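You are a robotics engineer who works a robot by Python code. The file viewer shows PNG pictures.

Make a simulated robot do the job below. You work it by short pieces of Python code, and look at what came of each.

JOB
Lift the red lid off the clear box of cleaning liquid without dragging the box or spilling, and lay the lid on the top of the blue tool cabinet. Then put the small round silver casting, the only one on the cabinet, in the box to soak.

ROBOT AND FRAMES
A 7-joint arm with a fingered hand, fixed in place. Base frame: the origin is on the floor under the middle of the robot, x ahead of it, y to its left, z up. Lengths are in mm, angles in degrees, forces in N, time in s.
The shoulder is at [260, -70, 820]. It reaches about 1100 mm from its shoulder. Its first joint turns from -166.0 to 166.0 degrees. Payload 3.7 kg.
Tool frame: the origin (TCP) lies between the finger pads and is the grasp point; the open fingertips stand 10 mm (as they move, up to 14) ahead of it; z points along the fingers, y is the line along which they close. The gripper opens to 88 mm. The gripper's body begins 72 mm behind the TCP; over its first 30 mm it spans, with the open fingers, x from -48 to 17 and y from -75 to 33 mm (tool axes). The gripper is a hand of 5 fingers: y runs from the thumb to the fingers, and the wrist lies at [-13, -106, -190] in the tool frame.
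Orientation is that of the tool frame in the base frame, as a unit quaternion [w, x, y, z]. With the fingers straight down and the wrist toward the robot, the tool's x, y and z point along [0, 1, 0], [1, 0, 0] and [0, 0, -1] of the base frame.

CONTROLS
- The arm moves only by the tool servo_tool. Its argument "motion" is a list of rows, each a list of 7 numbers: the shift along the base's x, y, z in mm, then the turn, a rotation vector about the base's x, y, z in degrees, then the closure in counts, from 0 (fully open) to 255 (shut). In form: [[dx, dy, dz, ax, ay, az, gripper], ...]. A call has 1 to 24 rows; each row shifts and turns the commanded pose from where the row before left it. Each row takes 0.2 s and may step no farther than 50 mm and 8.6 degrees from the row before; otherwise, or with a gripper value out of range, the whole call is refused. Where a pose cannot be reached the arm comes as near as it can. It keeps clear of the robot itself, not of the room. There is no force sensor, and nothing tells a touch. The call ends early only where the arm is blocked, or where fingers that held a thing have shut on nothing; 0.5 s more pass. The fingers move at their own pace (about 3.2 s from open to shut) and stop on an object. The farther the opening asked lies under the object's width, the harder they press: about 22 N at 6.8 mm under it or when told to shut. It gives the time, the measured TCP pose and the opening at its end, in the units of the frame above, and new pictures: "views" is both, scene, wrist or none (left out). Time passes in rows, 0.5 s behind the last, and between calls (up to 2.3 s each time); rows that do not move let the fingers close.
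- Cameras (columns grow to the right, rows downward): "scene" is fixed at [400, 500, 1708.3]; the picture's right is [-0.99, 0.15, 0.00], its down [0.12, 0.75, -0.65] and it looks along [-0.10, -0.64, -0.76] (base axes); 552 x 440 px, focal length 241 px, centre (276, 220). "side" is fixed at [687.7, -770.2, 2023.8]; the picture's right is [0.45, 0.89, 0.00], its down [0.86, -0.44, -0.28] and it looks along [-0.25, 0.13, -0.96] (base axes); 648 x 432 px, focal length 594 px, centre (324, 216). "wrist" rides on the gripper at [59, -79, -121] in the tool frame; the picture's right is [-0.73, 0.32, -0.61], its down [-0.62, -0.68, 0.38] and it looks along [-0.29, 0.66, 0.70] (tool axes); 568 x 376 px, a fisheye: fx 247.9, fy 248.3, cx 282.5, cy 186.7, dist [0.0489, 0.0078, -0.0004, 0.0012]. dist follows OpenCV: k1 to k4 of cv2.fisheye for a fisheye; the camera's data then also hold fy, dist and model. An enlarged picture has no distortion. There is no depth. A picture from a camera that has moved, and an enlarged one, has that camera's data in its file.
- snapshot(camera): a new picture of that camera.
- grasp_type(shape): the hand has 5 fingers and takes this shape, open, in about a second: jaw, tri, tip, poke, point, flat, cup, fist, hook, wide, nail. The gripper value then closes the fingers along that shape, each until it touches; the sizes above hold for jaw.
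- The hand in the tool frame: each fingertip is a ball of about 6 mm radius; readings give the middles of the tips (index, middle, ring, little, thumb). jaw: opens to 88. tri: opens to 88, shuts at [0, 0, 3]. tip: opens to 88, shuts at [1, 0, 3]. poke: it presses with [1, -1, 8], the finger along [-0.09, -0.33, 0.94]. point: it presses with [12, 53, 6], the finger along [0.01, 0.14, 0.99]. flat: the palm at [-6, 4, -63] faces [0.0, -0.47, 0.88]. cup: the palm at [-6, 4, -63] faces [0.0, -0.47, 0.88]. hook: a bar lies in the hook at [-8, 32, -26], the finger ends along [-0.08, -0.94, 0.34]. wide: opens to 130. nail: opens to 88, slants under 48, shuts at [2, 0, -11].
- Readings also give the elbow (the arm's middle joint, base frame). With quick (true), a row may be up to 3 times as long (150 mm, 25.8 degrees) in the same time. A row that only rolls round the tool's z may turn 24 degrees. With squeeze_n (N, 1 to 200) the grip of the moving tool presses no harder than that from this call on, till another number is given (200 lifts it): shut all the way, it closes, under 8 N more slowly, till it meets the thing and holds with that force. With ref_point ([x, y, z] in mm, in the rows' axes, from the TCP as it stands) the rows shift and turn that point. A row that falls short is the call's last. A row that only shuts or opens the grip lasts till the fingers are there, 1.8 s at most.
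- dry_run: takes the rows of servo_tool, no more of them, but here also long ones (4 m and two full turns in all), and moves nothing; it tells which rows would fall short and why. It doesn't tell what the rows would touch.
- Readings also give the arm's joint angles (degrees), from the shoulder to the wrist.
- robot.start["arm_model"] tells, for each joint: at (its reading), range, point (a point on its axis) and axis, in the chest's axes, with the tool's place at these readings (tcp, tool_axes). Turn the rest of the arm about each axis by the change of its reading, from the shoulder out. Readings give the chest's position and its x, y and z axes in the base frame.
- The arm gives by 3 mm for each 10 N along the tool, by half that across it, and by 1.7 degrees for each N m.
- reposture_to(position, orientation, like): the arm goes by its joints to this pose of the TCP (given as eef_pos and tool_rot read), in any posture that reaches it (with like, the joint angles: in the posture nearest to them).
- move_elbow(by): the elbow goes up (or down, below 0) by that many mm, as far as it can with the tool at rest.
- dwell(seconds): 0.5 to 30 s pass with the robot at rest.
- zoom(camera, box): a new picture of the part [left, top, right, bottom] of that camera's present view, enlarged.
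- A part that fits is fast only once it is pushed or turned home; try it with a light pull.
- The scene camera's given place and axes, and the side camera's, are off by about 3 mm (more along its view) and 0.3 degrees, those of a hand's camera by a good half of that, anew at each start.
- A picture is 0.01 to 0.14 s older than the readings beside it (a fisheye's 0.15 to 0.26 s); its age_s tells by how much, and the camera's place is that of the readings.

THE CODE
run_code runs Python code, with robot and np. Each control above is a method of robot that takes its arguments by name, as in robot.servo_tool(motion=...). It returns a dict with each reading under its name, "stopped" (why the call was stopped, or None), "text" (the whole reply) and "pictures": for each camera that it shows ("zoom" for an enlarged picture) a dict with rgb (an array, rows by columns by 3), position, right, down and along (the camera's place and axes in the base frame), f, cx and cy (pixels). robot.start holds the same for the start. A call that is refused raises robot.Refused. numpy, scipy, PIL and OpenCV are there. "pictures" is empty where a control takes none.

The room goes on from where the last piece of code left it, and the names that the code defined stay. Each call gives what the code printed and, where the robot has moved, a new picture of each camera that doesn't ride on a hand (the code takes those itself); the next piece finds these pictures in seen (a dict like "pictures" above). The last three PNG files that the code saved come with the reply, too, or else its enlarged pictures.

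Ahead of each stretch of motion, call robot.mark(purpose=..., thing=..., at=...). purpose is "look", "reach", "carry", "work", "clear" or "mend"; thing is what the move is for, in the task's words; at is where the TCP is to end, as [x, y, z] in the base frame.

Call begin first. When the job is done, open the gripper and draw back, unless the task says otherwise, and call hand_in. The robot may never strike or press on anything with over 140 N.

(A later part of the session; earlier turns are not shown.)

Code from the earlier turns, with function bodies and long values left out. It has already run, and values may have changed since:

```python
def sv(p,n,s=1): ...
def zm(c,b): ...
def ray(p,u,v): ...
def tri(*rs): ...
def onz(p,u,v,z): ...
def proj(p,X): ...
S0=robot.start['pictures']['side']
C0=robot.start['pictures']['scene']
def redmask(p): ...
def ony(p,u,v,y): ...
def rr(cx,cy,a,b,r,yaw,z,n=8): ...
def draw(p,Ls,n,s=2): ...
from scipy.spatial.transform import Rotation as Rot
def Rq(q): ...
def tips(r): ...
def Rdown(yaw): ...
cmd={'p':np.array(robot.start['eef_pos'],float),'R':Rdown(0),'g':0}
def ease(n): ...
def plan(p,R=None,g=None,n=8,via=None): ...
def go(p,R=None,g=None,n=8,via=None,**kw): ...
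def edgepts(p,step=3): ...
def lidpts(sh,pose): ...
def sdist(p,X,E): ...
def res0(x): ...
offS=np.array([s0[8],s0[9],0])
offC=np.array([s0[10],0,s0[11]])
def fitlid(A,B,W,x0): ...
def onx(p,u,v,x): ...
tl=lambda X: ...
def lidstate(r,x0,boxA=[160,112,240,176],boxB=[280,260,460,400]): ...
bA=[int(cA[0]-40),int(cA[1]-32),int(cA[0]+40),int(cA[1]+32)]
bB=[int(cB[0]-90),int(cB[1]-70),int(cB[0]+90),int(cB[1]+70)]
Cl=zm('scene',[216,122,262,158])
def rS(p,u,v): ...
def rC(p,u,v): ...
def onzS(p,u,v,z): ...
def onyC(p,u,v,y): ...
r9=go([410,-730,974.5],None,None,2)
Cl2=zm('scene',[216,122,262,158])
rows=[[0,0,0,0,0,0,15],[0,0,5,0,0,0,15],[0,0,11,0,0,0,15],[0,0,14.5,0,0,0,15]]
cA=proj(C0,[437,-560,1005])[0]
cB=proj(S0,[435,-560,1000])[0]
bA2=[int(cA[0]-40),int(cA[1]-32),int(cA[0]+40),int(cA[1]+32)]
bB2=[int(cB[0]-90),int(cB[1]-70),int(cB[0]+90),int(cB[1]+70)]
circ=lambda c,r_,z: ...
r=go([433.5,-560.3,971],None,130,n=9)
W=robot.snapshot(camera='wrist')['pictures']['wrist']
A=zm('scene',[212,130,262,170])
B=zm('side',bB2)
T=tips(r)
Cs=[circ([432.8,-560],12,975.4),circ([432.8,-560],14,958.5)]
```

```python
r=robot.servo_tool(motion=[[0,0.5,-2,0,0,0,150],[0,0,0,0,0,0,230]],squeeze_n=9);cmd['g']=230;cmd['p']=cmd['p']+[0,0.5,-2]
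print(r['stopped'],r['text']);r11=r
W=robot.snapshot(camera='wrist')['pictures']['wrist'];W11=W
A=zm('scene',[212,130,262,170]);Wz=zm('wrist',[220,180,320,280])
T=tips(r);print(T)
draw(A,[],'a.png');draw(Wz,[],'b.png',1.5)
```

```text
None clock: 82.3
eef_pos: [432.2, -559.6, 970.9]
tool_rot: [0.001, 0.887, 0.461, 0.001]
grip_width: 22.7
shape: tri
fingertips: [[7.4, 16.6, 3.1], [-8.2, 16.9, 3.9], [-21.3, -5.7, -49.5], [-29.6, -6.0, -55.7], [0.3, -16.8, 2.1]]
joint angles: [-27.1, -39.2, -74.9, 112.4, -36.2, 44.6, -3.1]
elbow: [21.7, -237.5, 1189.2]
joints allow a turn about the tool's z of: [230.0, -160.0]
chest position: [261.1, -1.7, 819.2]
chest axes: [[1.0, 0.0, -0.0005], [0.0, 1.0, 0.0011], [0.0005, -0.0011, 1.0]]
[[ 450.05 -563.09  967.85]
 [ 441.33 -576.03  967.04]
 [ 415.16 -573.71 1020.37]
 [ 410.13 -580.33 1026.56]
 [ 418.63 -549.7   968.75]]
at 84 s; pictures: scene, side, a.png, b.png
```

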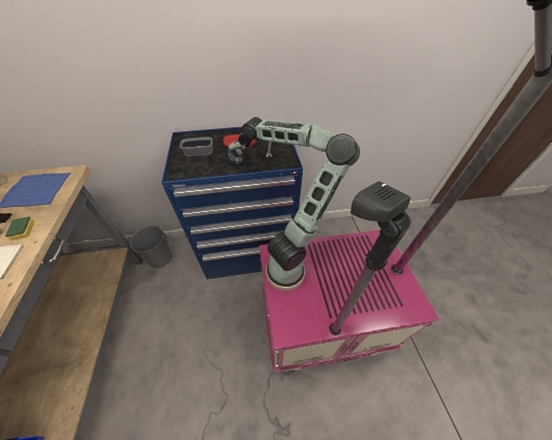

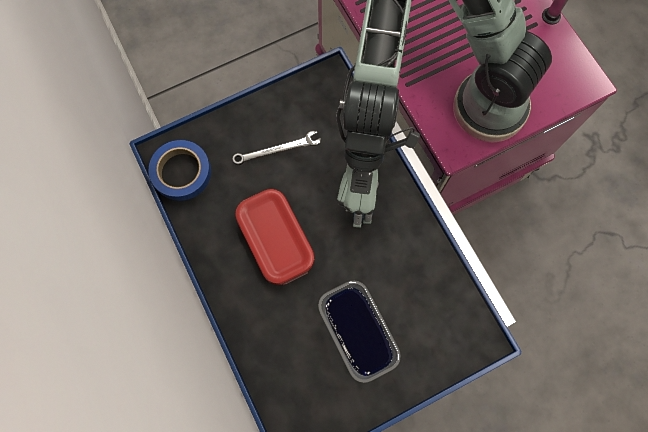

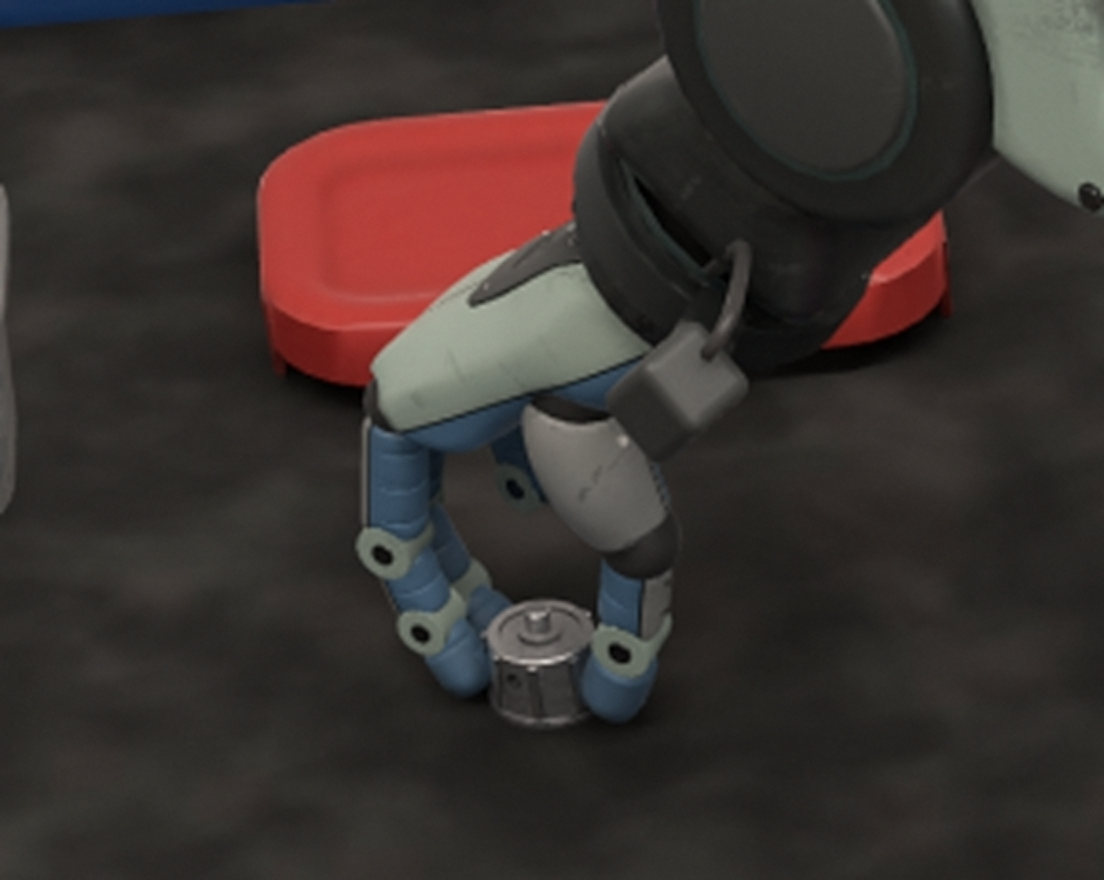

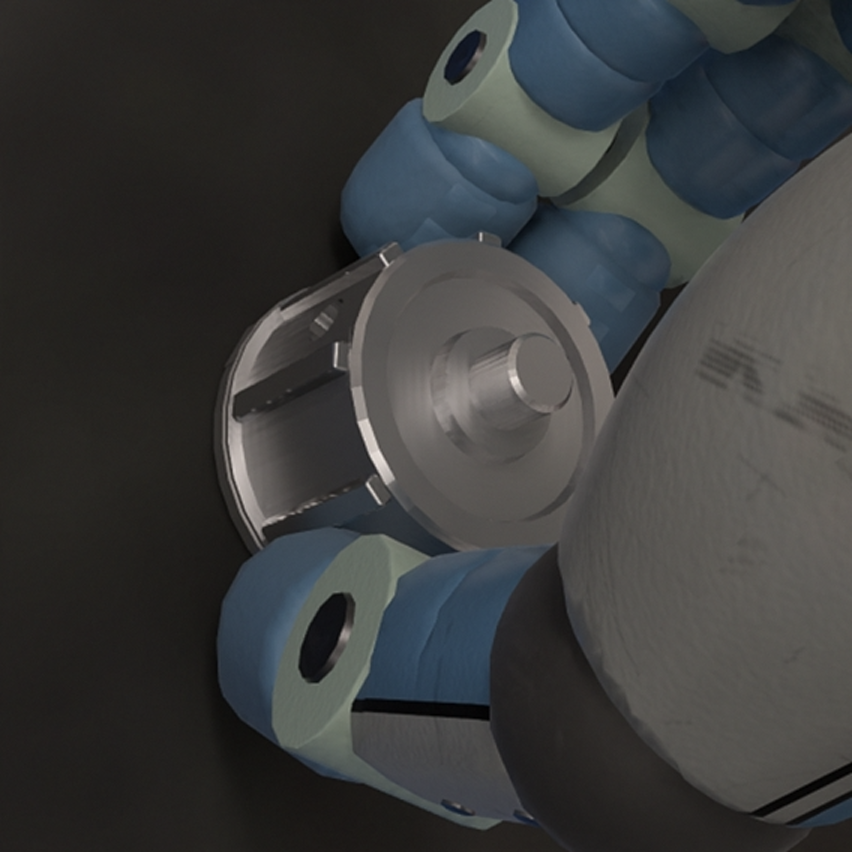

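```python
robot.mark(purpose='carry',thing='small round silver casting',at=[628,-664,977])
tgt=[628,-664,1050];via=[[433,-560,1070],[480,-585,1095],[628,-664,1095]]
rows,_=plan(tgt,Rdown(0),None,16,via)
P=cmd['p']+np.cumsum(np.array(rows)[:,:3],0)
print(np.c_[P,np.linalg.norm(np.array(rows)[:,:3],axis=1)])
assert all((p[2]>1045) or (p[0]<490) for p in P)
r=go(tgt,Rdown(0),None,16,via);r12=r
W=robot.snapshot(camera='wrist')['pictures']['wrist']
A=zm('scene',[160,105,240,169]);B=zm('side',[280,260,460,400])
T=tips(r);print(T)
Bx=[rr(629.7,-677.1,82,45.1,27,0,1019),rr(629.7,-677.1,76.2,38.5,21,0,1019)]
draw(A,[t[None]+offC for t in T]+[b+offC for b in Bx],'a.png');draw(B,[t[None]+offS for t in T]+[Bx[1]+offS+[0,0,75]],'b.png');draw(W,Bx,'c.png')
```

```text
[[ 433.51 -559.83  973.48    4.48]
 [ 433.96 -560.12  985.53   12.07]
 [ 435.89 -561.22 1002.55   17.17]
 [ 440.78 -563.91 1021.73   19.97]
 [ 450.16 -568.98 1040.51   21.6 ]
 [ 465.15 -577.02 1056.93   23.64]
 [ 485.96 -588.16 1069.67   26.82]
 [ 511.59 -601.86 1078.06   30.26]
 [ 539.83 -616.94 1081.99   32.25]
 [ 567.62 -631.77 1081.75   31.5 ]
 [ 591.78 -644.67 1078.02   27.64]
 [ 609.94 -654.36 1071.8    21.5 ]
 [ 621.2  -660.37 1064.37   14.77]
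 [ 626.44 -663.17 1057.24    9.28]
 [ 627.89 -663.94 1051.99    5.51]
 [ 628.   -664.   1050.      1.99]]
None clock: 88.2
eef_pos: [626.6, -665.1, 1050.6]
tool_rot: [-0.001, 0.709, 0.705, -0.003]
grip_width: 22.6
shape: tri
fingertips: [[7.4, 16.6, 3.1], [-8.2, 16.9, 3.9], [-20.8, -4.7, -55.0], [-30.9, -5.5, -59.0], [0.3, -16.8, 2.1]]
joint angles: [-75.4, -52.0, -87.9, 66.5, -35.8, 74.2, -32.1]
elbow: [208.1, -435.4, 1107.9]
joints allow a turn about the tool's z of: [160.0, -50.0]
chest position: [260.8, -0.9, 820.0]
chest axes: [[1.0, 0.0001, -0.0008], [-0.0001, 1.0, 0.0017], [0.0008, -0.0017, 1.0]]
[[ 643.22 -657.8  1047.39]
 [ 643.43 -673.41 1046.63]
 [ 622.09 -685.72 1105.68]
 [ 621.26 -695.8  1109.72]
 [ 609.79 -664.71 1048.59]]
at 90 s; pictures: scene, side, a.png, b.png, c.png
```

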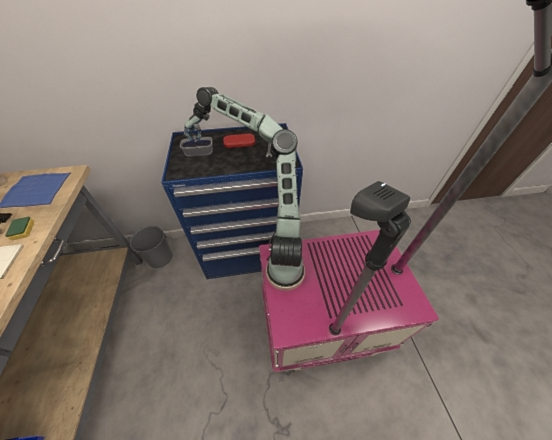

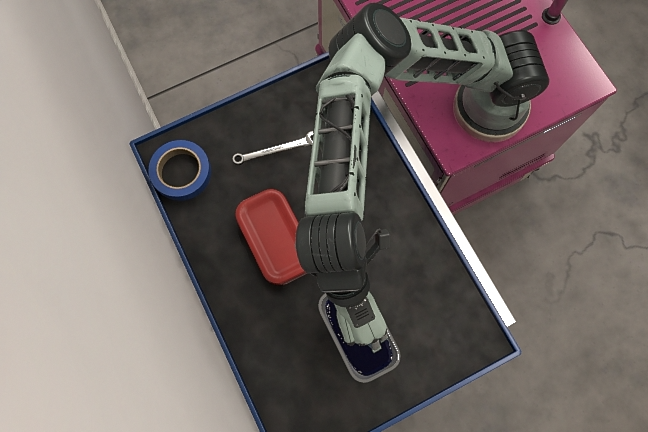

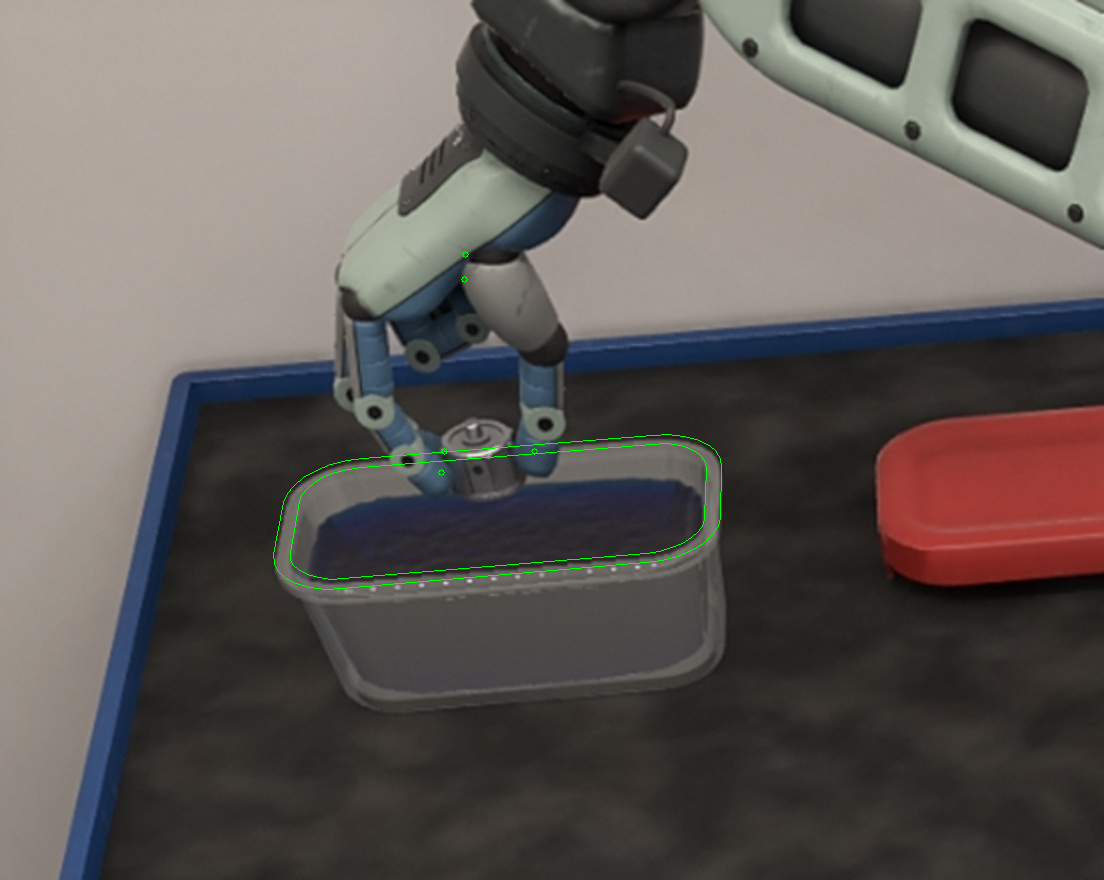

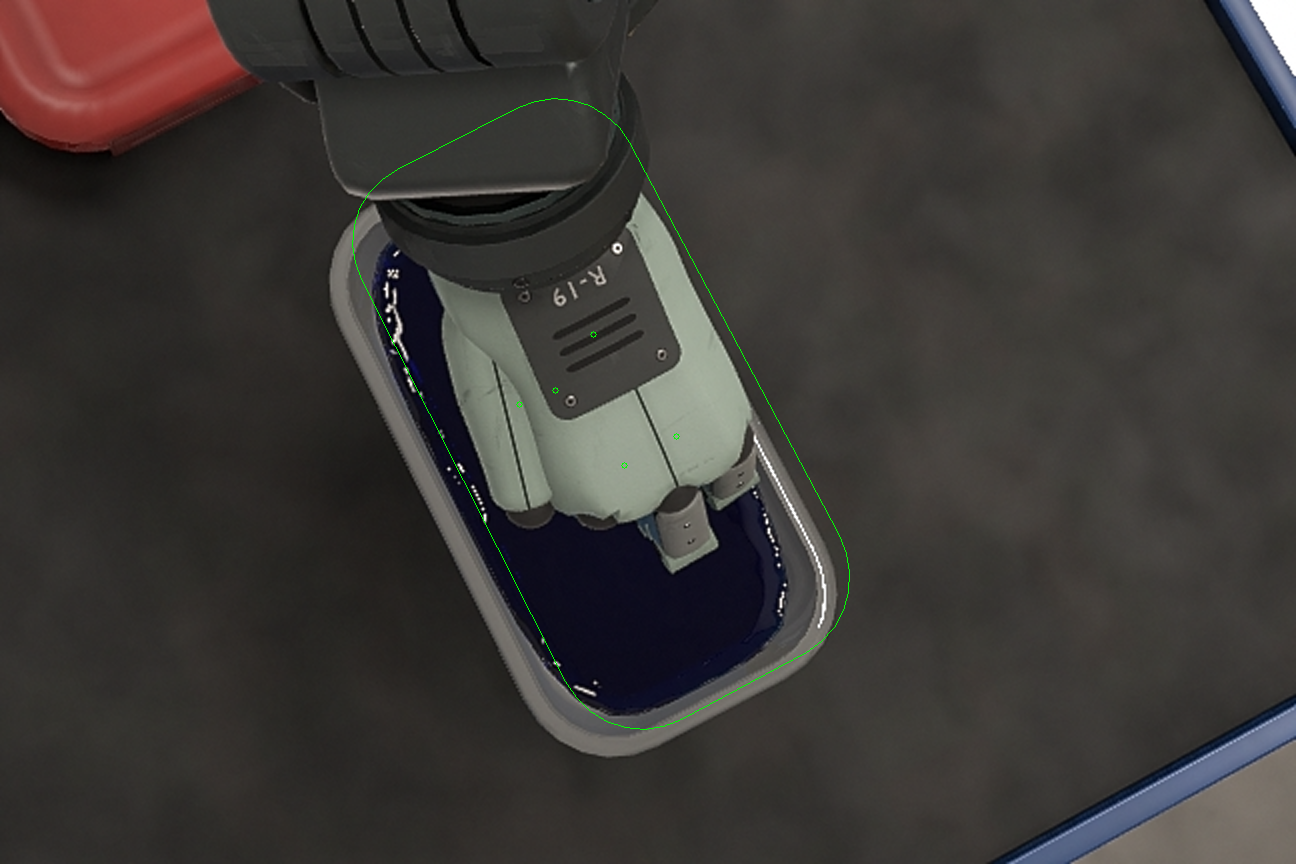

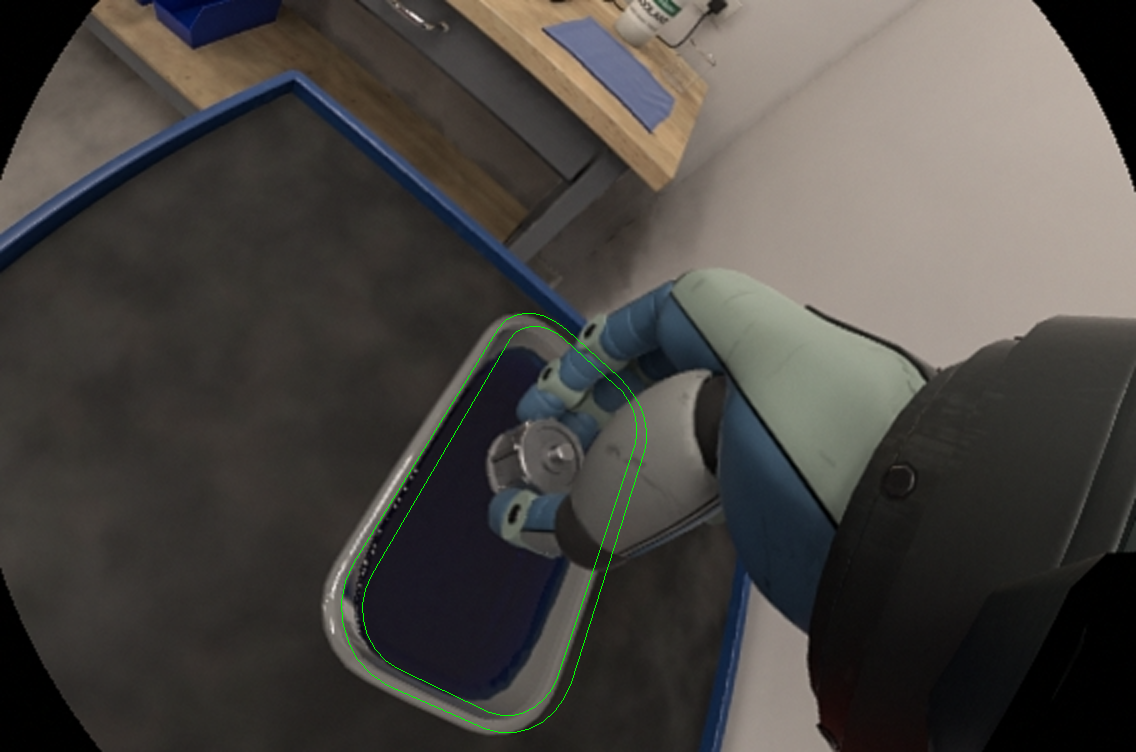

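```python
am=robot.start['arm_model'];ch=np.array(robot.start['chest position'])
def fk(q):
    R=Rot.identity();t=np.zeros(3);pts=[];axs=[]
    for i in range(7):
        p=R.apply(am['point'][i])+t;a=R.apply(am['axis'][i]);a=a/np.linalg.norm(a);pts.append(p+ch);axs.append(a)
        Ri=Rot.from_rotvec(a*np.radians(q[i]-am['at'][i]))
        t=Ri.apply(t-p)+p;R=Ri*R
    return R.apply(am['tcp'])+t+ch,np.array(pts),np.array(axs)
def sim(q,rows):
    q=np.array(q,float)
    for row in rows:
        for k in range(10):
            tcp,pts,axs=fk(q)
            J=np.r_[np.cross(axs,tcp-pts).T,axs.T]
            q+=np.degrees(np.linalg.pinv(J)@np.r_[row[:3],np.radians(row[3:6])]/10)
    return q
print('replay',sim(r11['joint angles'],rows),fk(sim(r11['joint angles'],rows))[1][3],'real',r12['joint angles'])
def clear(q):
    pts=fk(q)[1];S=np.linspace(pts[1],pts[3],50)
    return pts[3],np.hypot(S[:,1]+440,S[:,2]-968).min()
print(fk(r12['joint angles'])[0],clear(r12['joint angles']))
qn=sim(r12['joint angles'],[[0,0,-74,0,0,0]]);print(qn,clear(qn))
print(robot.dry_run(motion=[[0,0,-74,0,0,0,230]])['text'])
sv(zm('scene',[215,100,335,230]),'a.png',2)
```

```text
replay [-75.38 -52.51 -87.4   66.59 -36.02  74.14 -32.04] [ 207.82 -438.15 1105.33] real [-75.4, -52.0, -87.9, 66.5, -35.8, 74.2, -32.1]
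[ 626.14 -663.18 1054.06] (array([ 208.53, -435.93, 1108.29]), np.float64(112.59738354508117))
[-71.98 -55.16 -89.28  76.35 -37.88  66.04 -31.25] (array([ 181.94, -447.32, 1086.83]), np.float64(92.68465779719514))
every row is in reach
fingertips at the last pose, as now bent (base frame): [[643.0, -657.0, 975.0], [643.0, -671.0, 975.0], [623.0, -685.0, 1033.0], [622.0, -695.0, 1037.0], [609.0, -664.0, 976.0]]
at 94 s; pictures: scene, side, a.png
```

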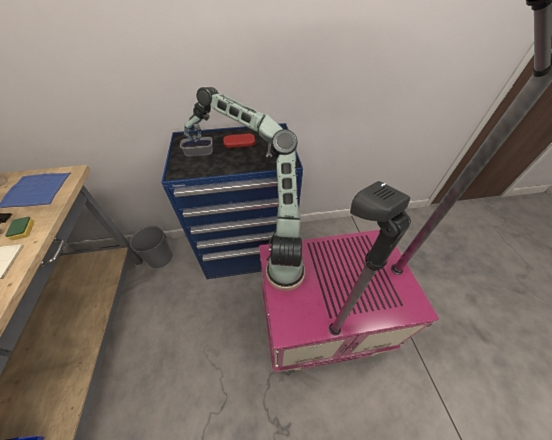

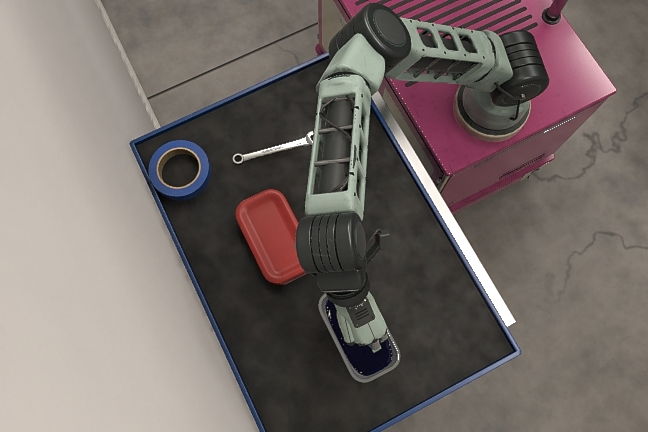

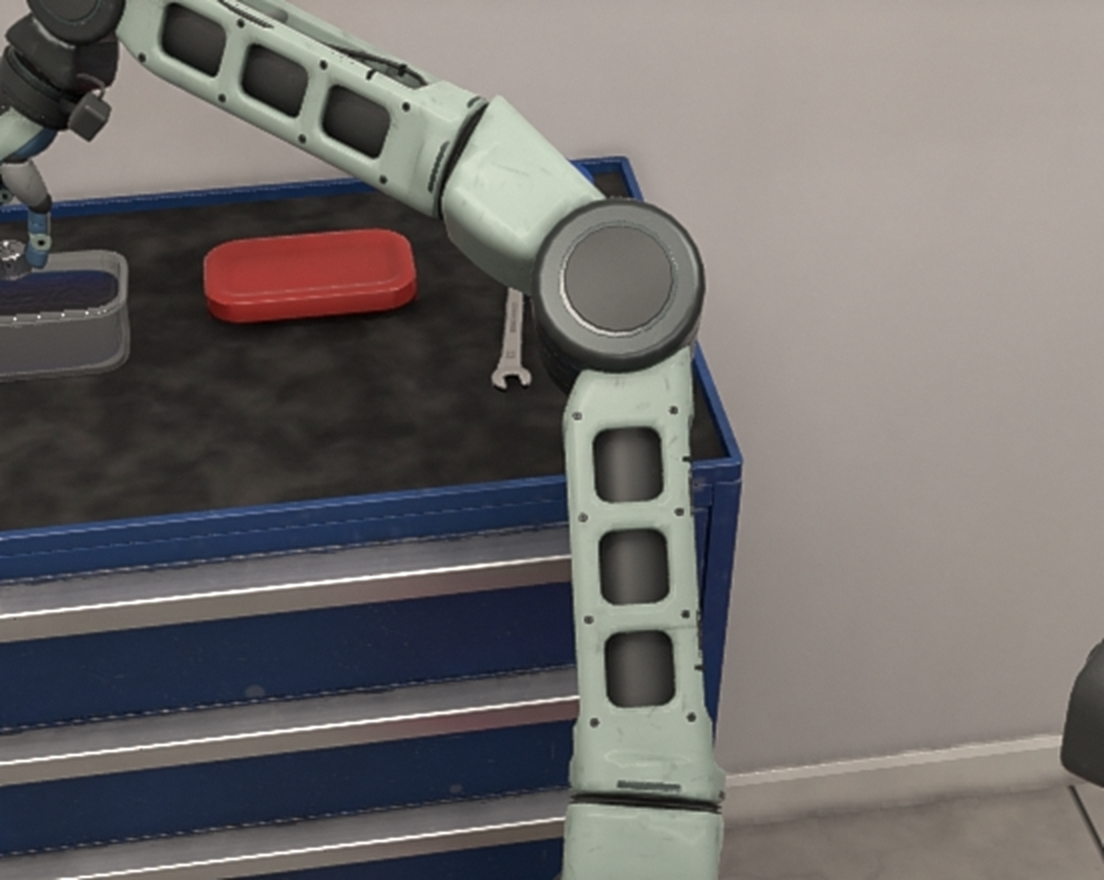

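```python
Ze=zm('scene',[215,100,335,230])
_,pts,axs=fk(r12['joint angles'])
top=tri(rC(Ze,617/2,278/2),(pts[3],axs[3]));h=np.linalg.norm(top[0]-pts[3]);print(top,h,axs[3])
assert 35<h<72
r=go([628,-663.5,977.5],None,None,16);r13=r
W=robot.snapshot(camera='wrist')['pictures']['wrist']
A=zm('scene',[160,110,240,174]);B=zm('side',[280,260,460,400])
T=tips(r);print(T)
draw(A,[b+offC for b in Bx],'a.png');draw(B,[],'b.png');draw(W,[],'c.png')
```

```text
(array([ 214.9, -405. , 1148.6]), [0.3, 0.3]) 51.21353748685683 [0.12 0.61 0.79]
None clock: 100.7
eef_pos: [625.6, -664.5, 978.8]
tool_rot: [-0.001, 0.709, 0.705, -0.002]
grip_width: 21.7
shape: tri
fingertips: [[7.2, 16.2, 3.1], [-6.9, 15.4, 3.7], [-20.9, -3.8, -55.1], [-30.9, -5.5, -59.0], [0.3, -16.4, 2.0]]
joint angles: [-72.2, -55.1, -89.3, 75.9, -37.8, 66.3, -31.4]
elbow: [182.9, -448.8, 1087.2]
joints allow a turn about the tool's z of: [170.0, -70.0]
chest position: [260.7, -0.9, 820.0]
chest axes: [[1.0, 0.0, -0.0008], [0.0, 1.0, 0.0017], [0.0008, -0.0017, 1.0]]
[[ 641.83 -657.4   975.62]
 [ 640.94 -671.49  975.04]
 [ 621.92 -685.3  1033.95]
 [ 620.18 -695.29 1037.87]
 [ 609.19 -664.11  976.87]]
at 103 s; pictures: scene, side, a.png, b.png, c.png
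```

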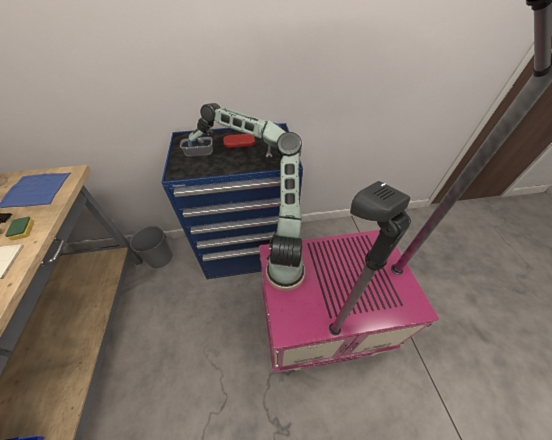

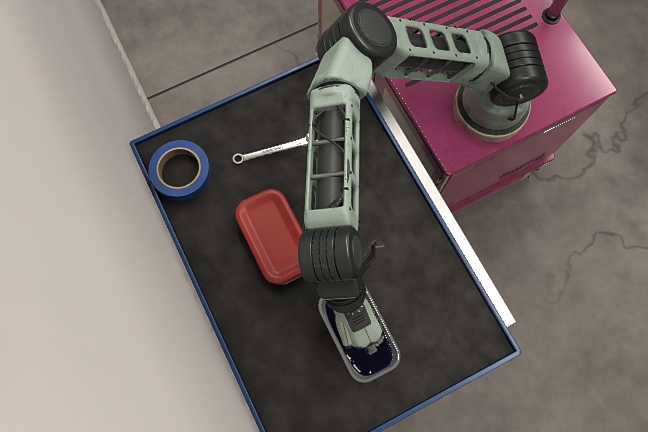

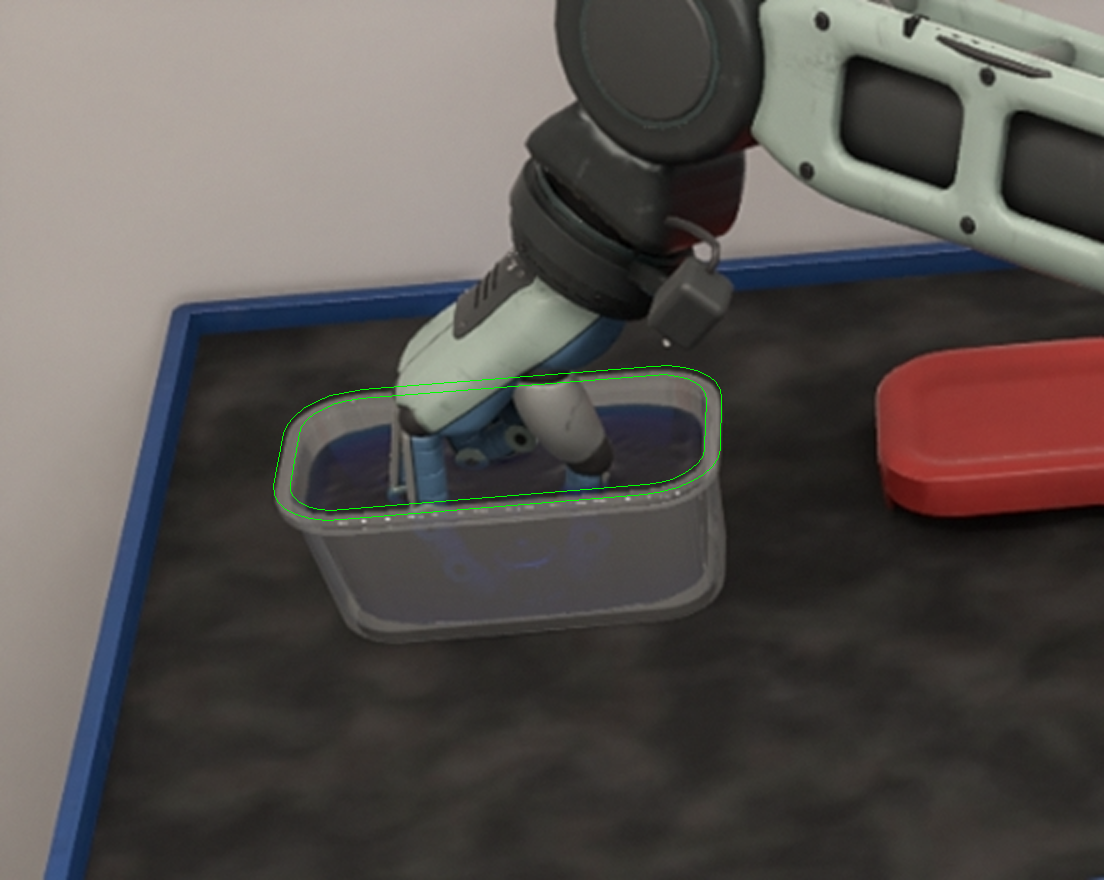

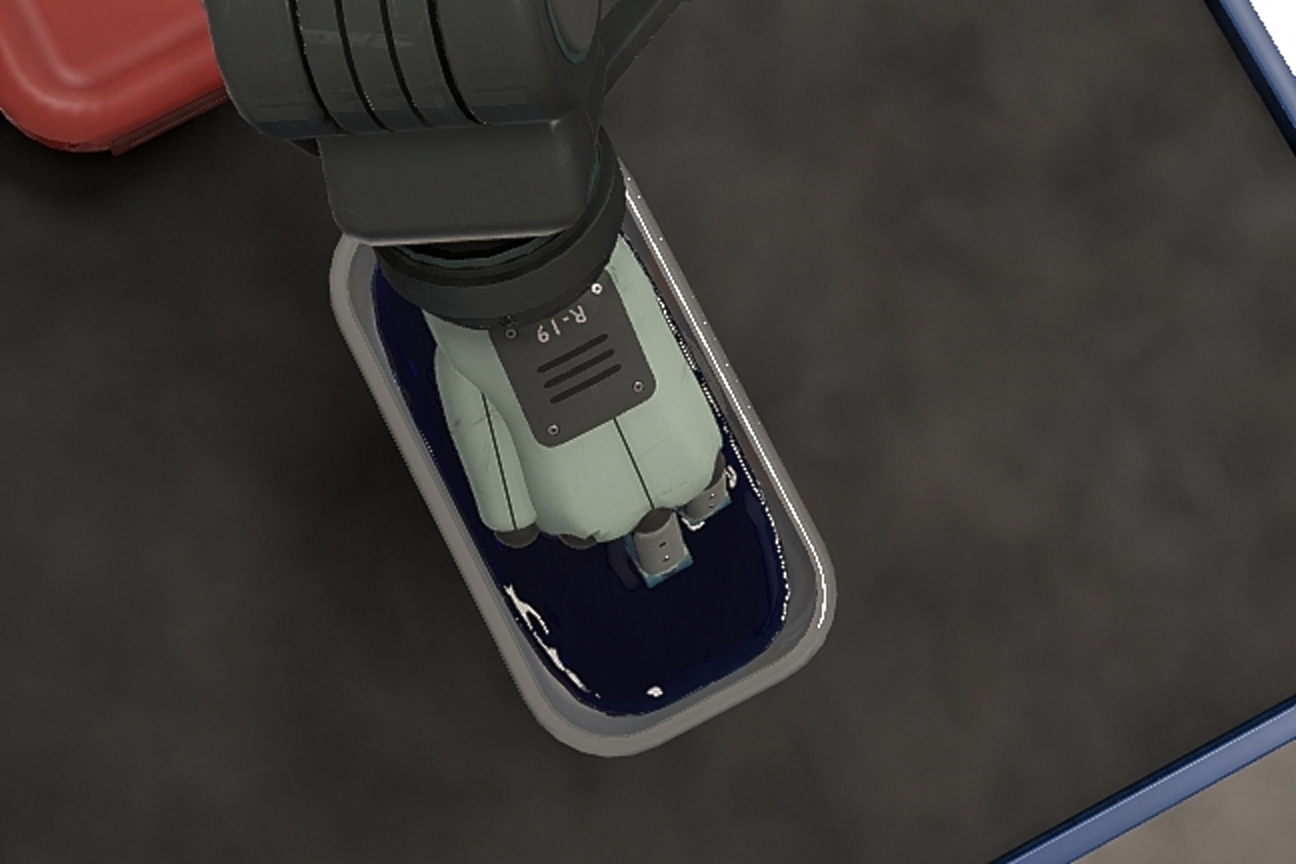

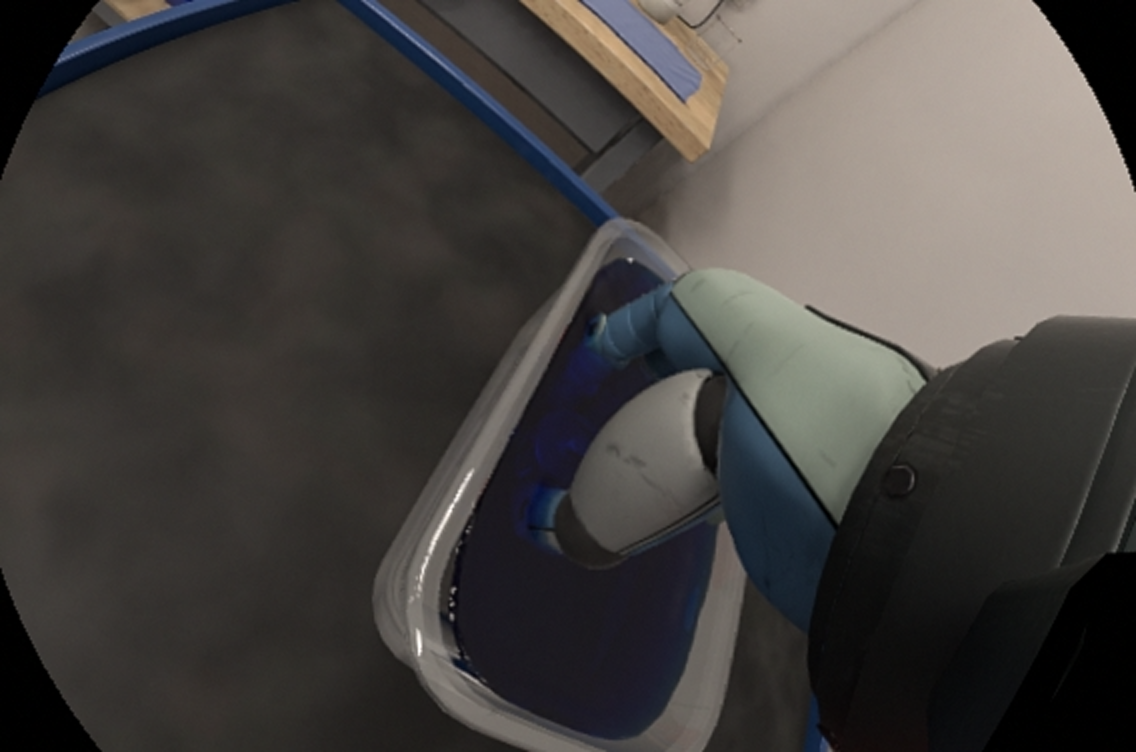

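```python
robot.mark(purpose='clear',thing='small round silver casting',at=[628,-663.5,1055])
cmd['g']=138
rows,(p,R,g)=plan([628,-663.5,1055],None,None,15)
r=robot.servo_tool(motion=[[0,0,0,0,0,0,138]]+rows);cmd.update(p=p)
print(r['stopped'],r['text'])
W=robot.snapshot(camera='wrist')['pictures']['wrist']
A=zm('scene',[168,116,228,164]);Wz=zm('wrist',[150,150,340,370])
draw(A,[],'a.png');draw(Wz,[],'b.png');draw(W,[],'c.png')
```

```text
None clock: 107.0
eef_pos: [626.1, -664.7, 1057.0]
tool_rot: [-0.001, 0.709, 0.705, -0.002]
grip_width: 41.4
shape: tri
fingertips: [[6.9, 25.6, 3.4], [-6.3, 25.6, 3.0], [-20.9, -5.8, -47.5], [-30.1, -6.4, -51.6], [0.3, -27.1, 3.2]]
joint angles: [-76.0, -51.8, -88.0, 65.4, -35.6, 74.9, -32.3]
elbow: [212.3, -435.2, 1111.7]
joints allow a turn about the tool's z of: [160.0, -50.0]
chest position: [260.7, -0.8, 820.0]
chest axes: [[1.0, 0.0, -0.0008], [0.0, 1.0, 0.0016], [0.0008, -0.0016, 1.0]]
at 109 s; pictures: scene, side, a.png, b.png, c.png
```

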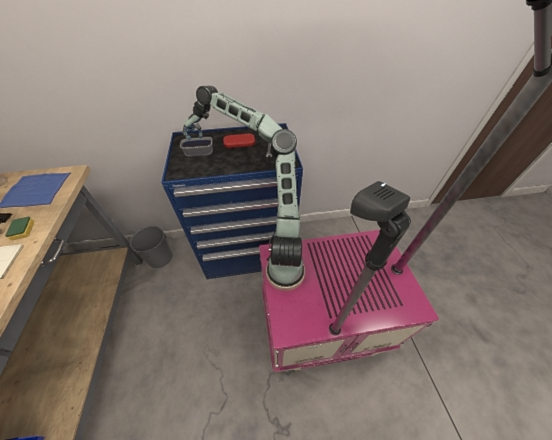

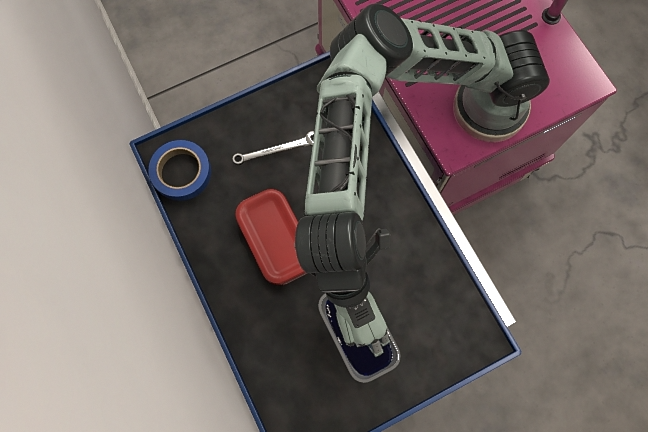

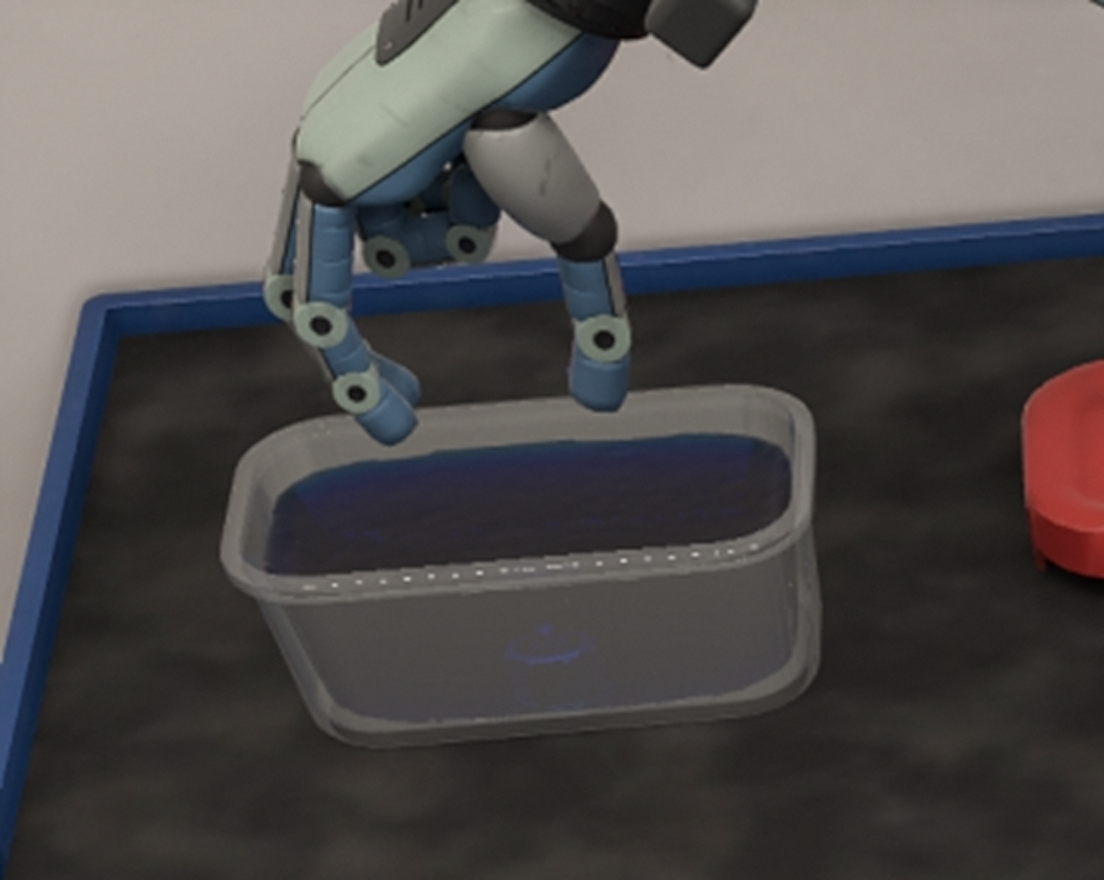

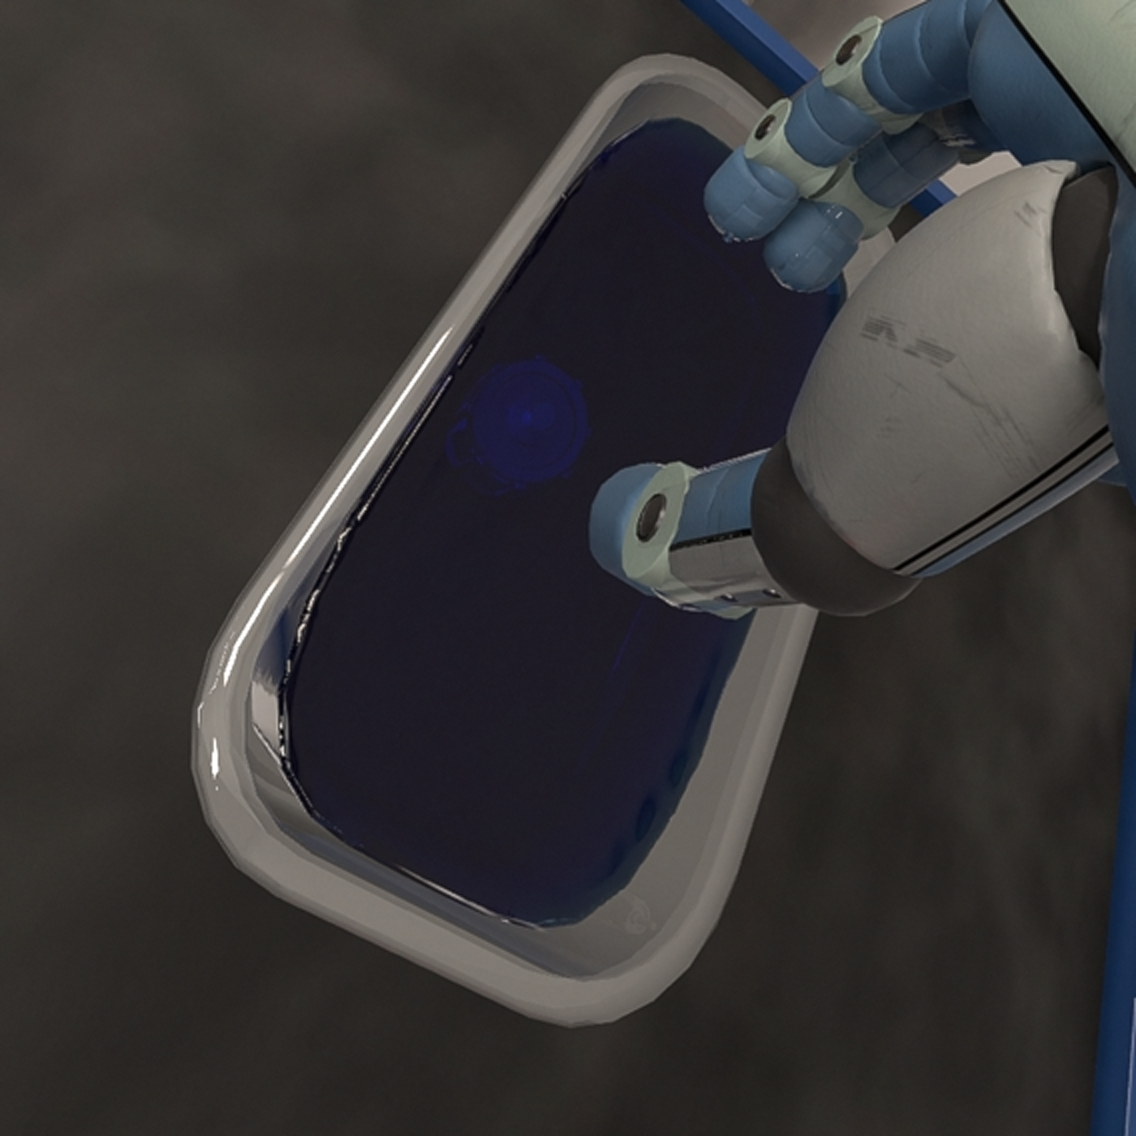

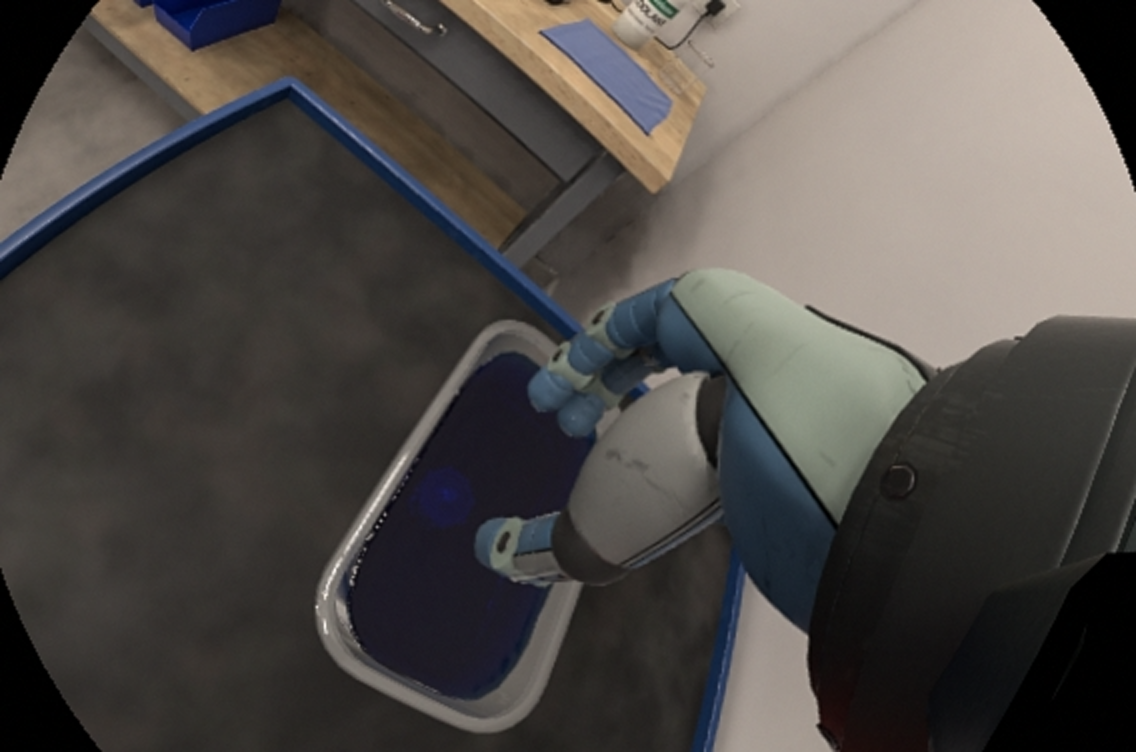

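```python
robot.mark(purpose='clear',thing='clear box of cleaning liquid',at=[580,-570,1180])
r=go([580,-570,1180],None,0,12,via=[[628,-663.5,1150]])
B=zm('side',[120,40,530,432]);A=zm('scene',[155,95,310,215]);Sb2=zm('side',[300,272,420,392])
draw(A,[],'a.png');draw(B,[],'b.png');draw(Sb2,[rr(630.8,-680,82,45.1,27,0,1018)+offS],'c.png')
```

```text
None clock: 111.9
eef_pos: [580.0, -570.3, 1182.1]
tool_rot: [0.0, 0.709, 0.705, -0.003]
grip_width: 86.2
shape: tri
fingertips: [[7.3, 50.3, 1.7], [-7.0, 50.3, 3.0], [-20.9, -5.8, -47.5], [-30.1, -6.4, -51.6], [0.8, -49.4, 0.9]]
joint angles: [-67.0, -41.9, -78.3, 66.4, -28.3, 82.6, -28.2]
elbow: [178.0, -365.5, 1173.3]
joints allow a turn about the tool's z of: [150.0, -50.0]
chest position: [260.7, -0.6, 820.0]
chest axes: [[1.0, 0.0, -0.0007], [0.0, 1.0, 0.0014], [0.0007, -0.0014, 1.0]]
at 112 s; pictures: scene, side, a.png, b.png, c.png
```

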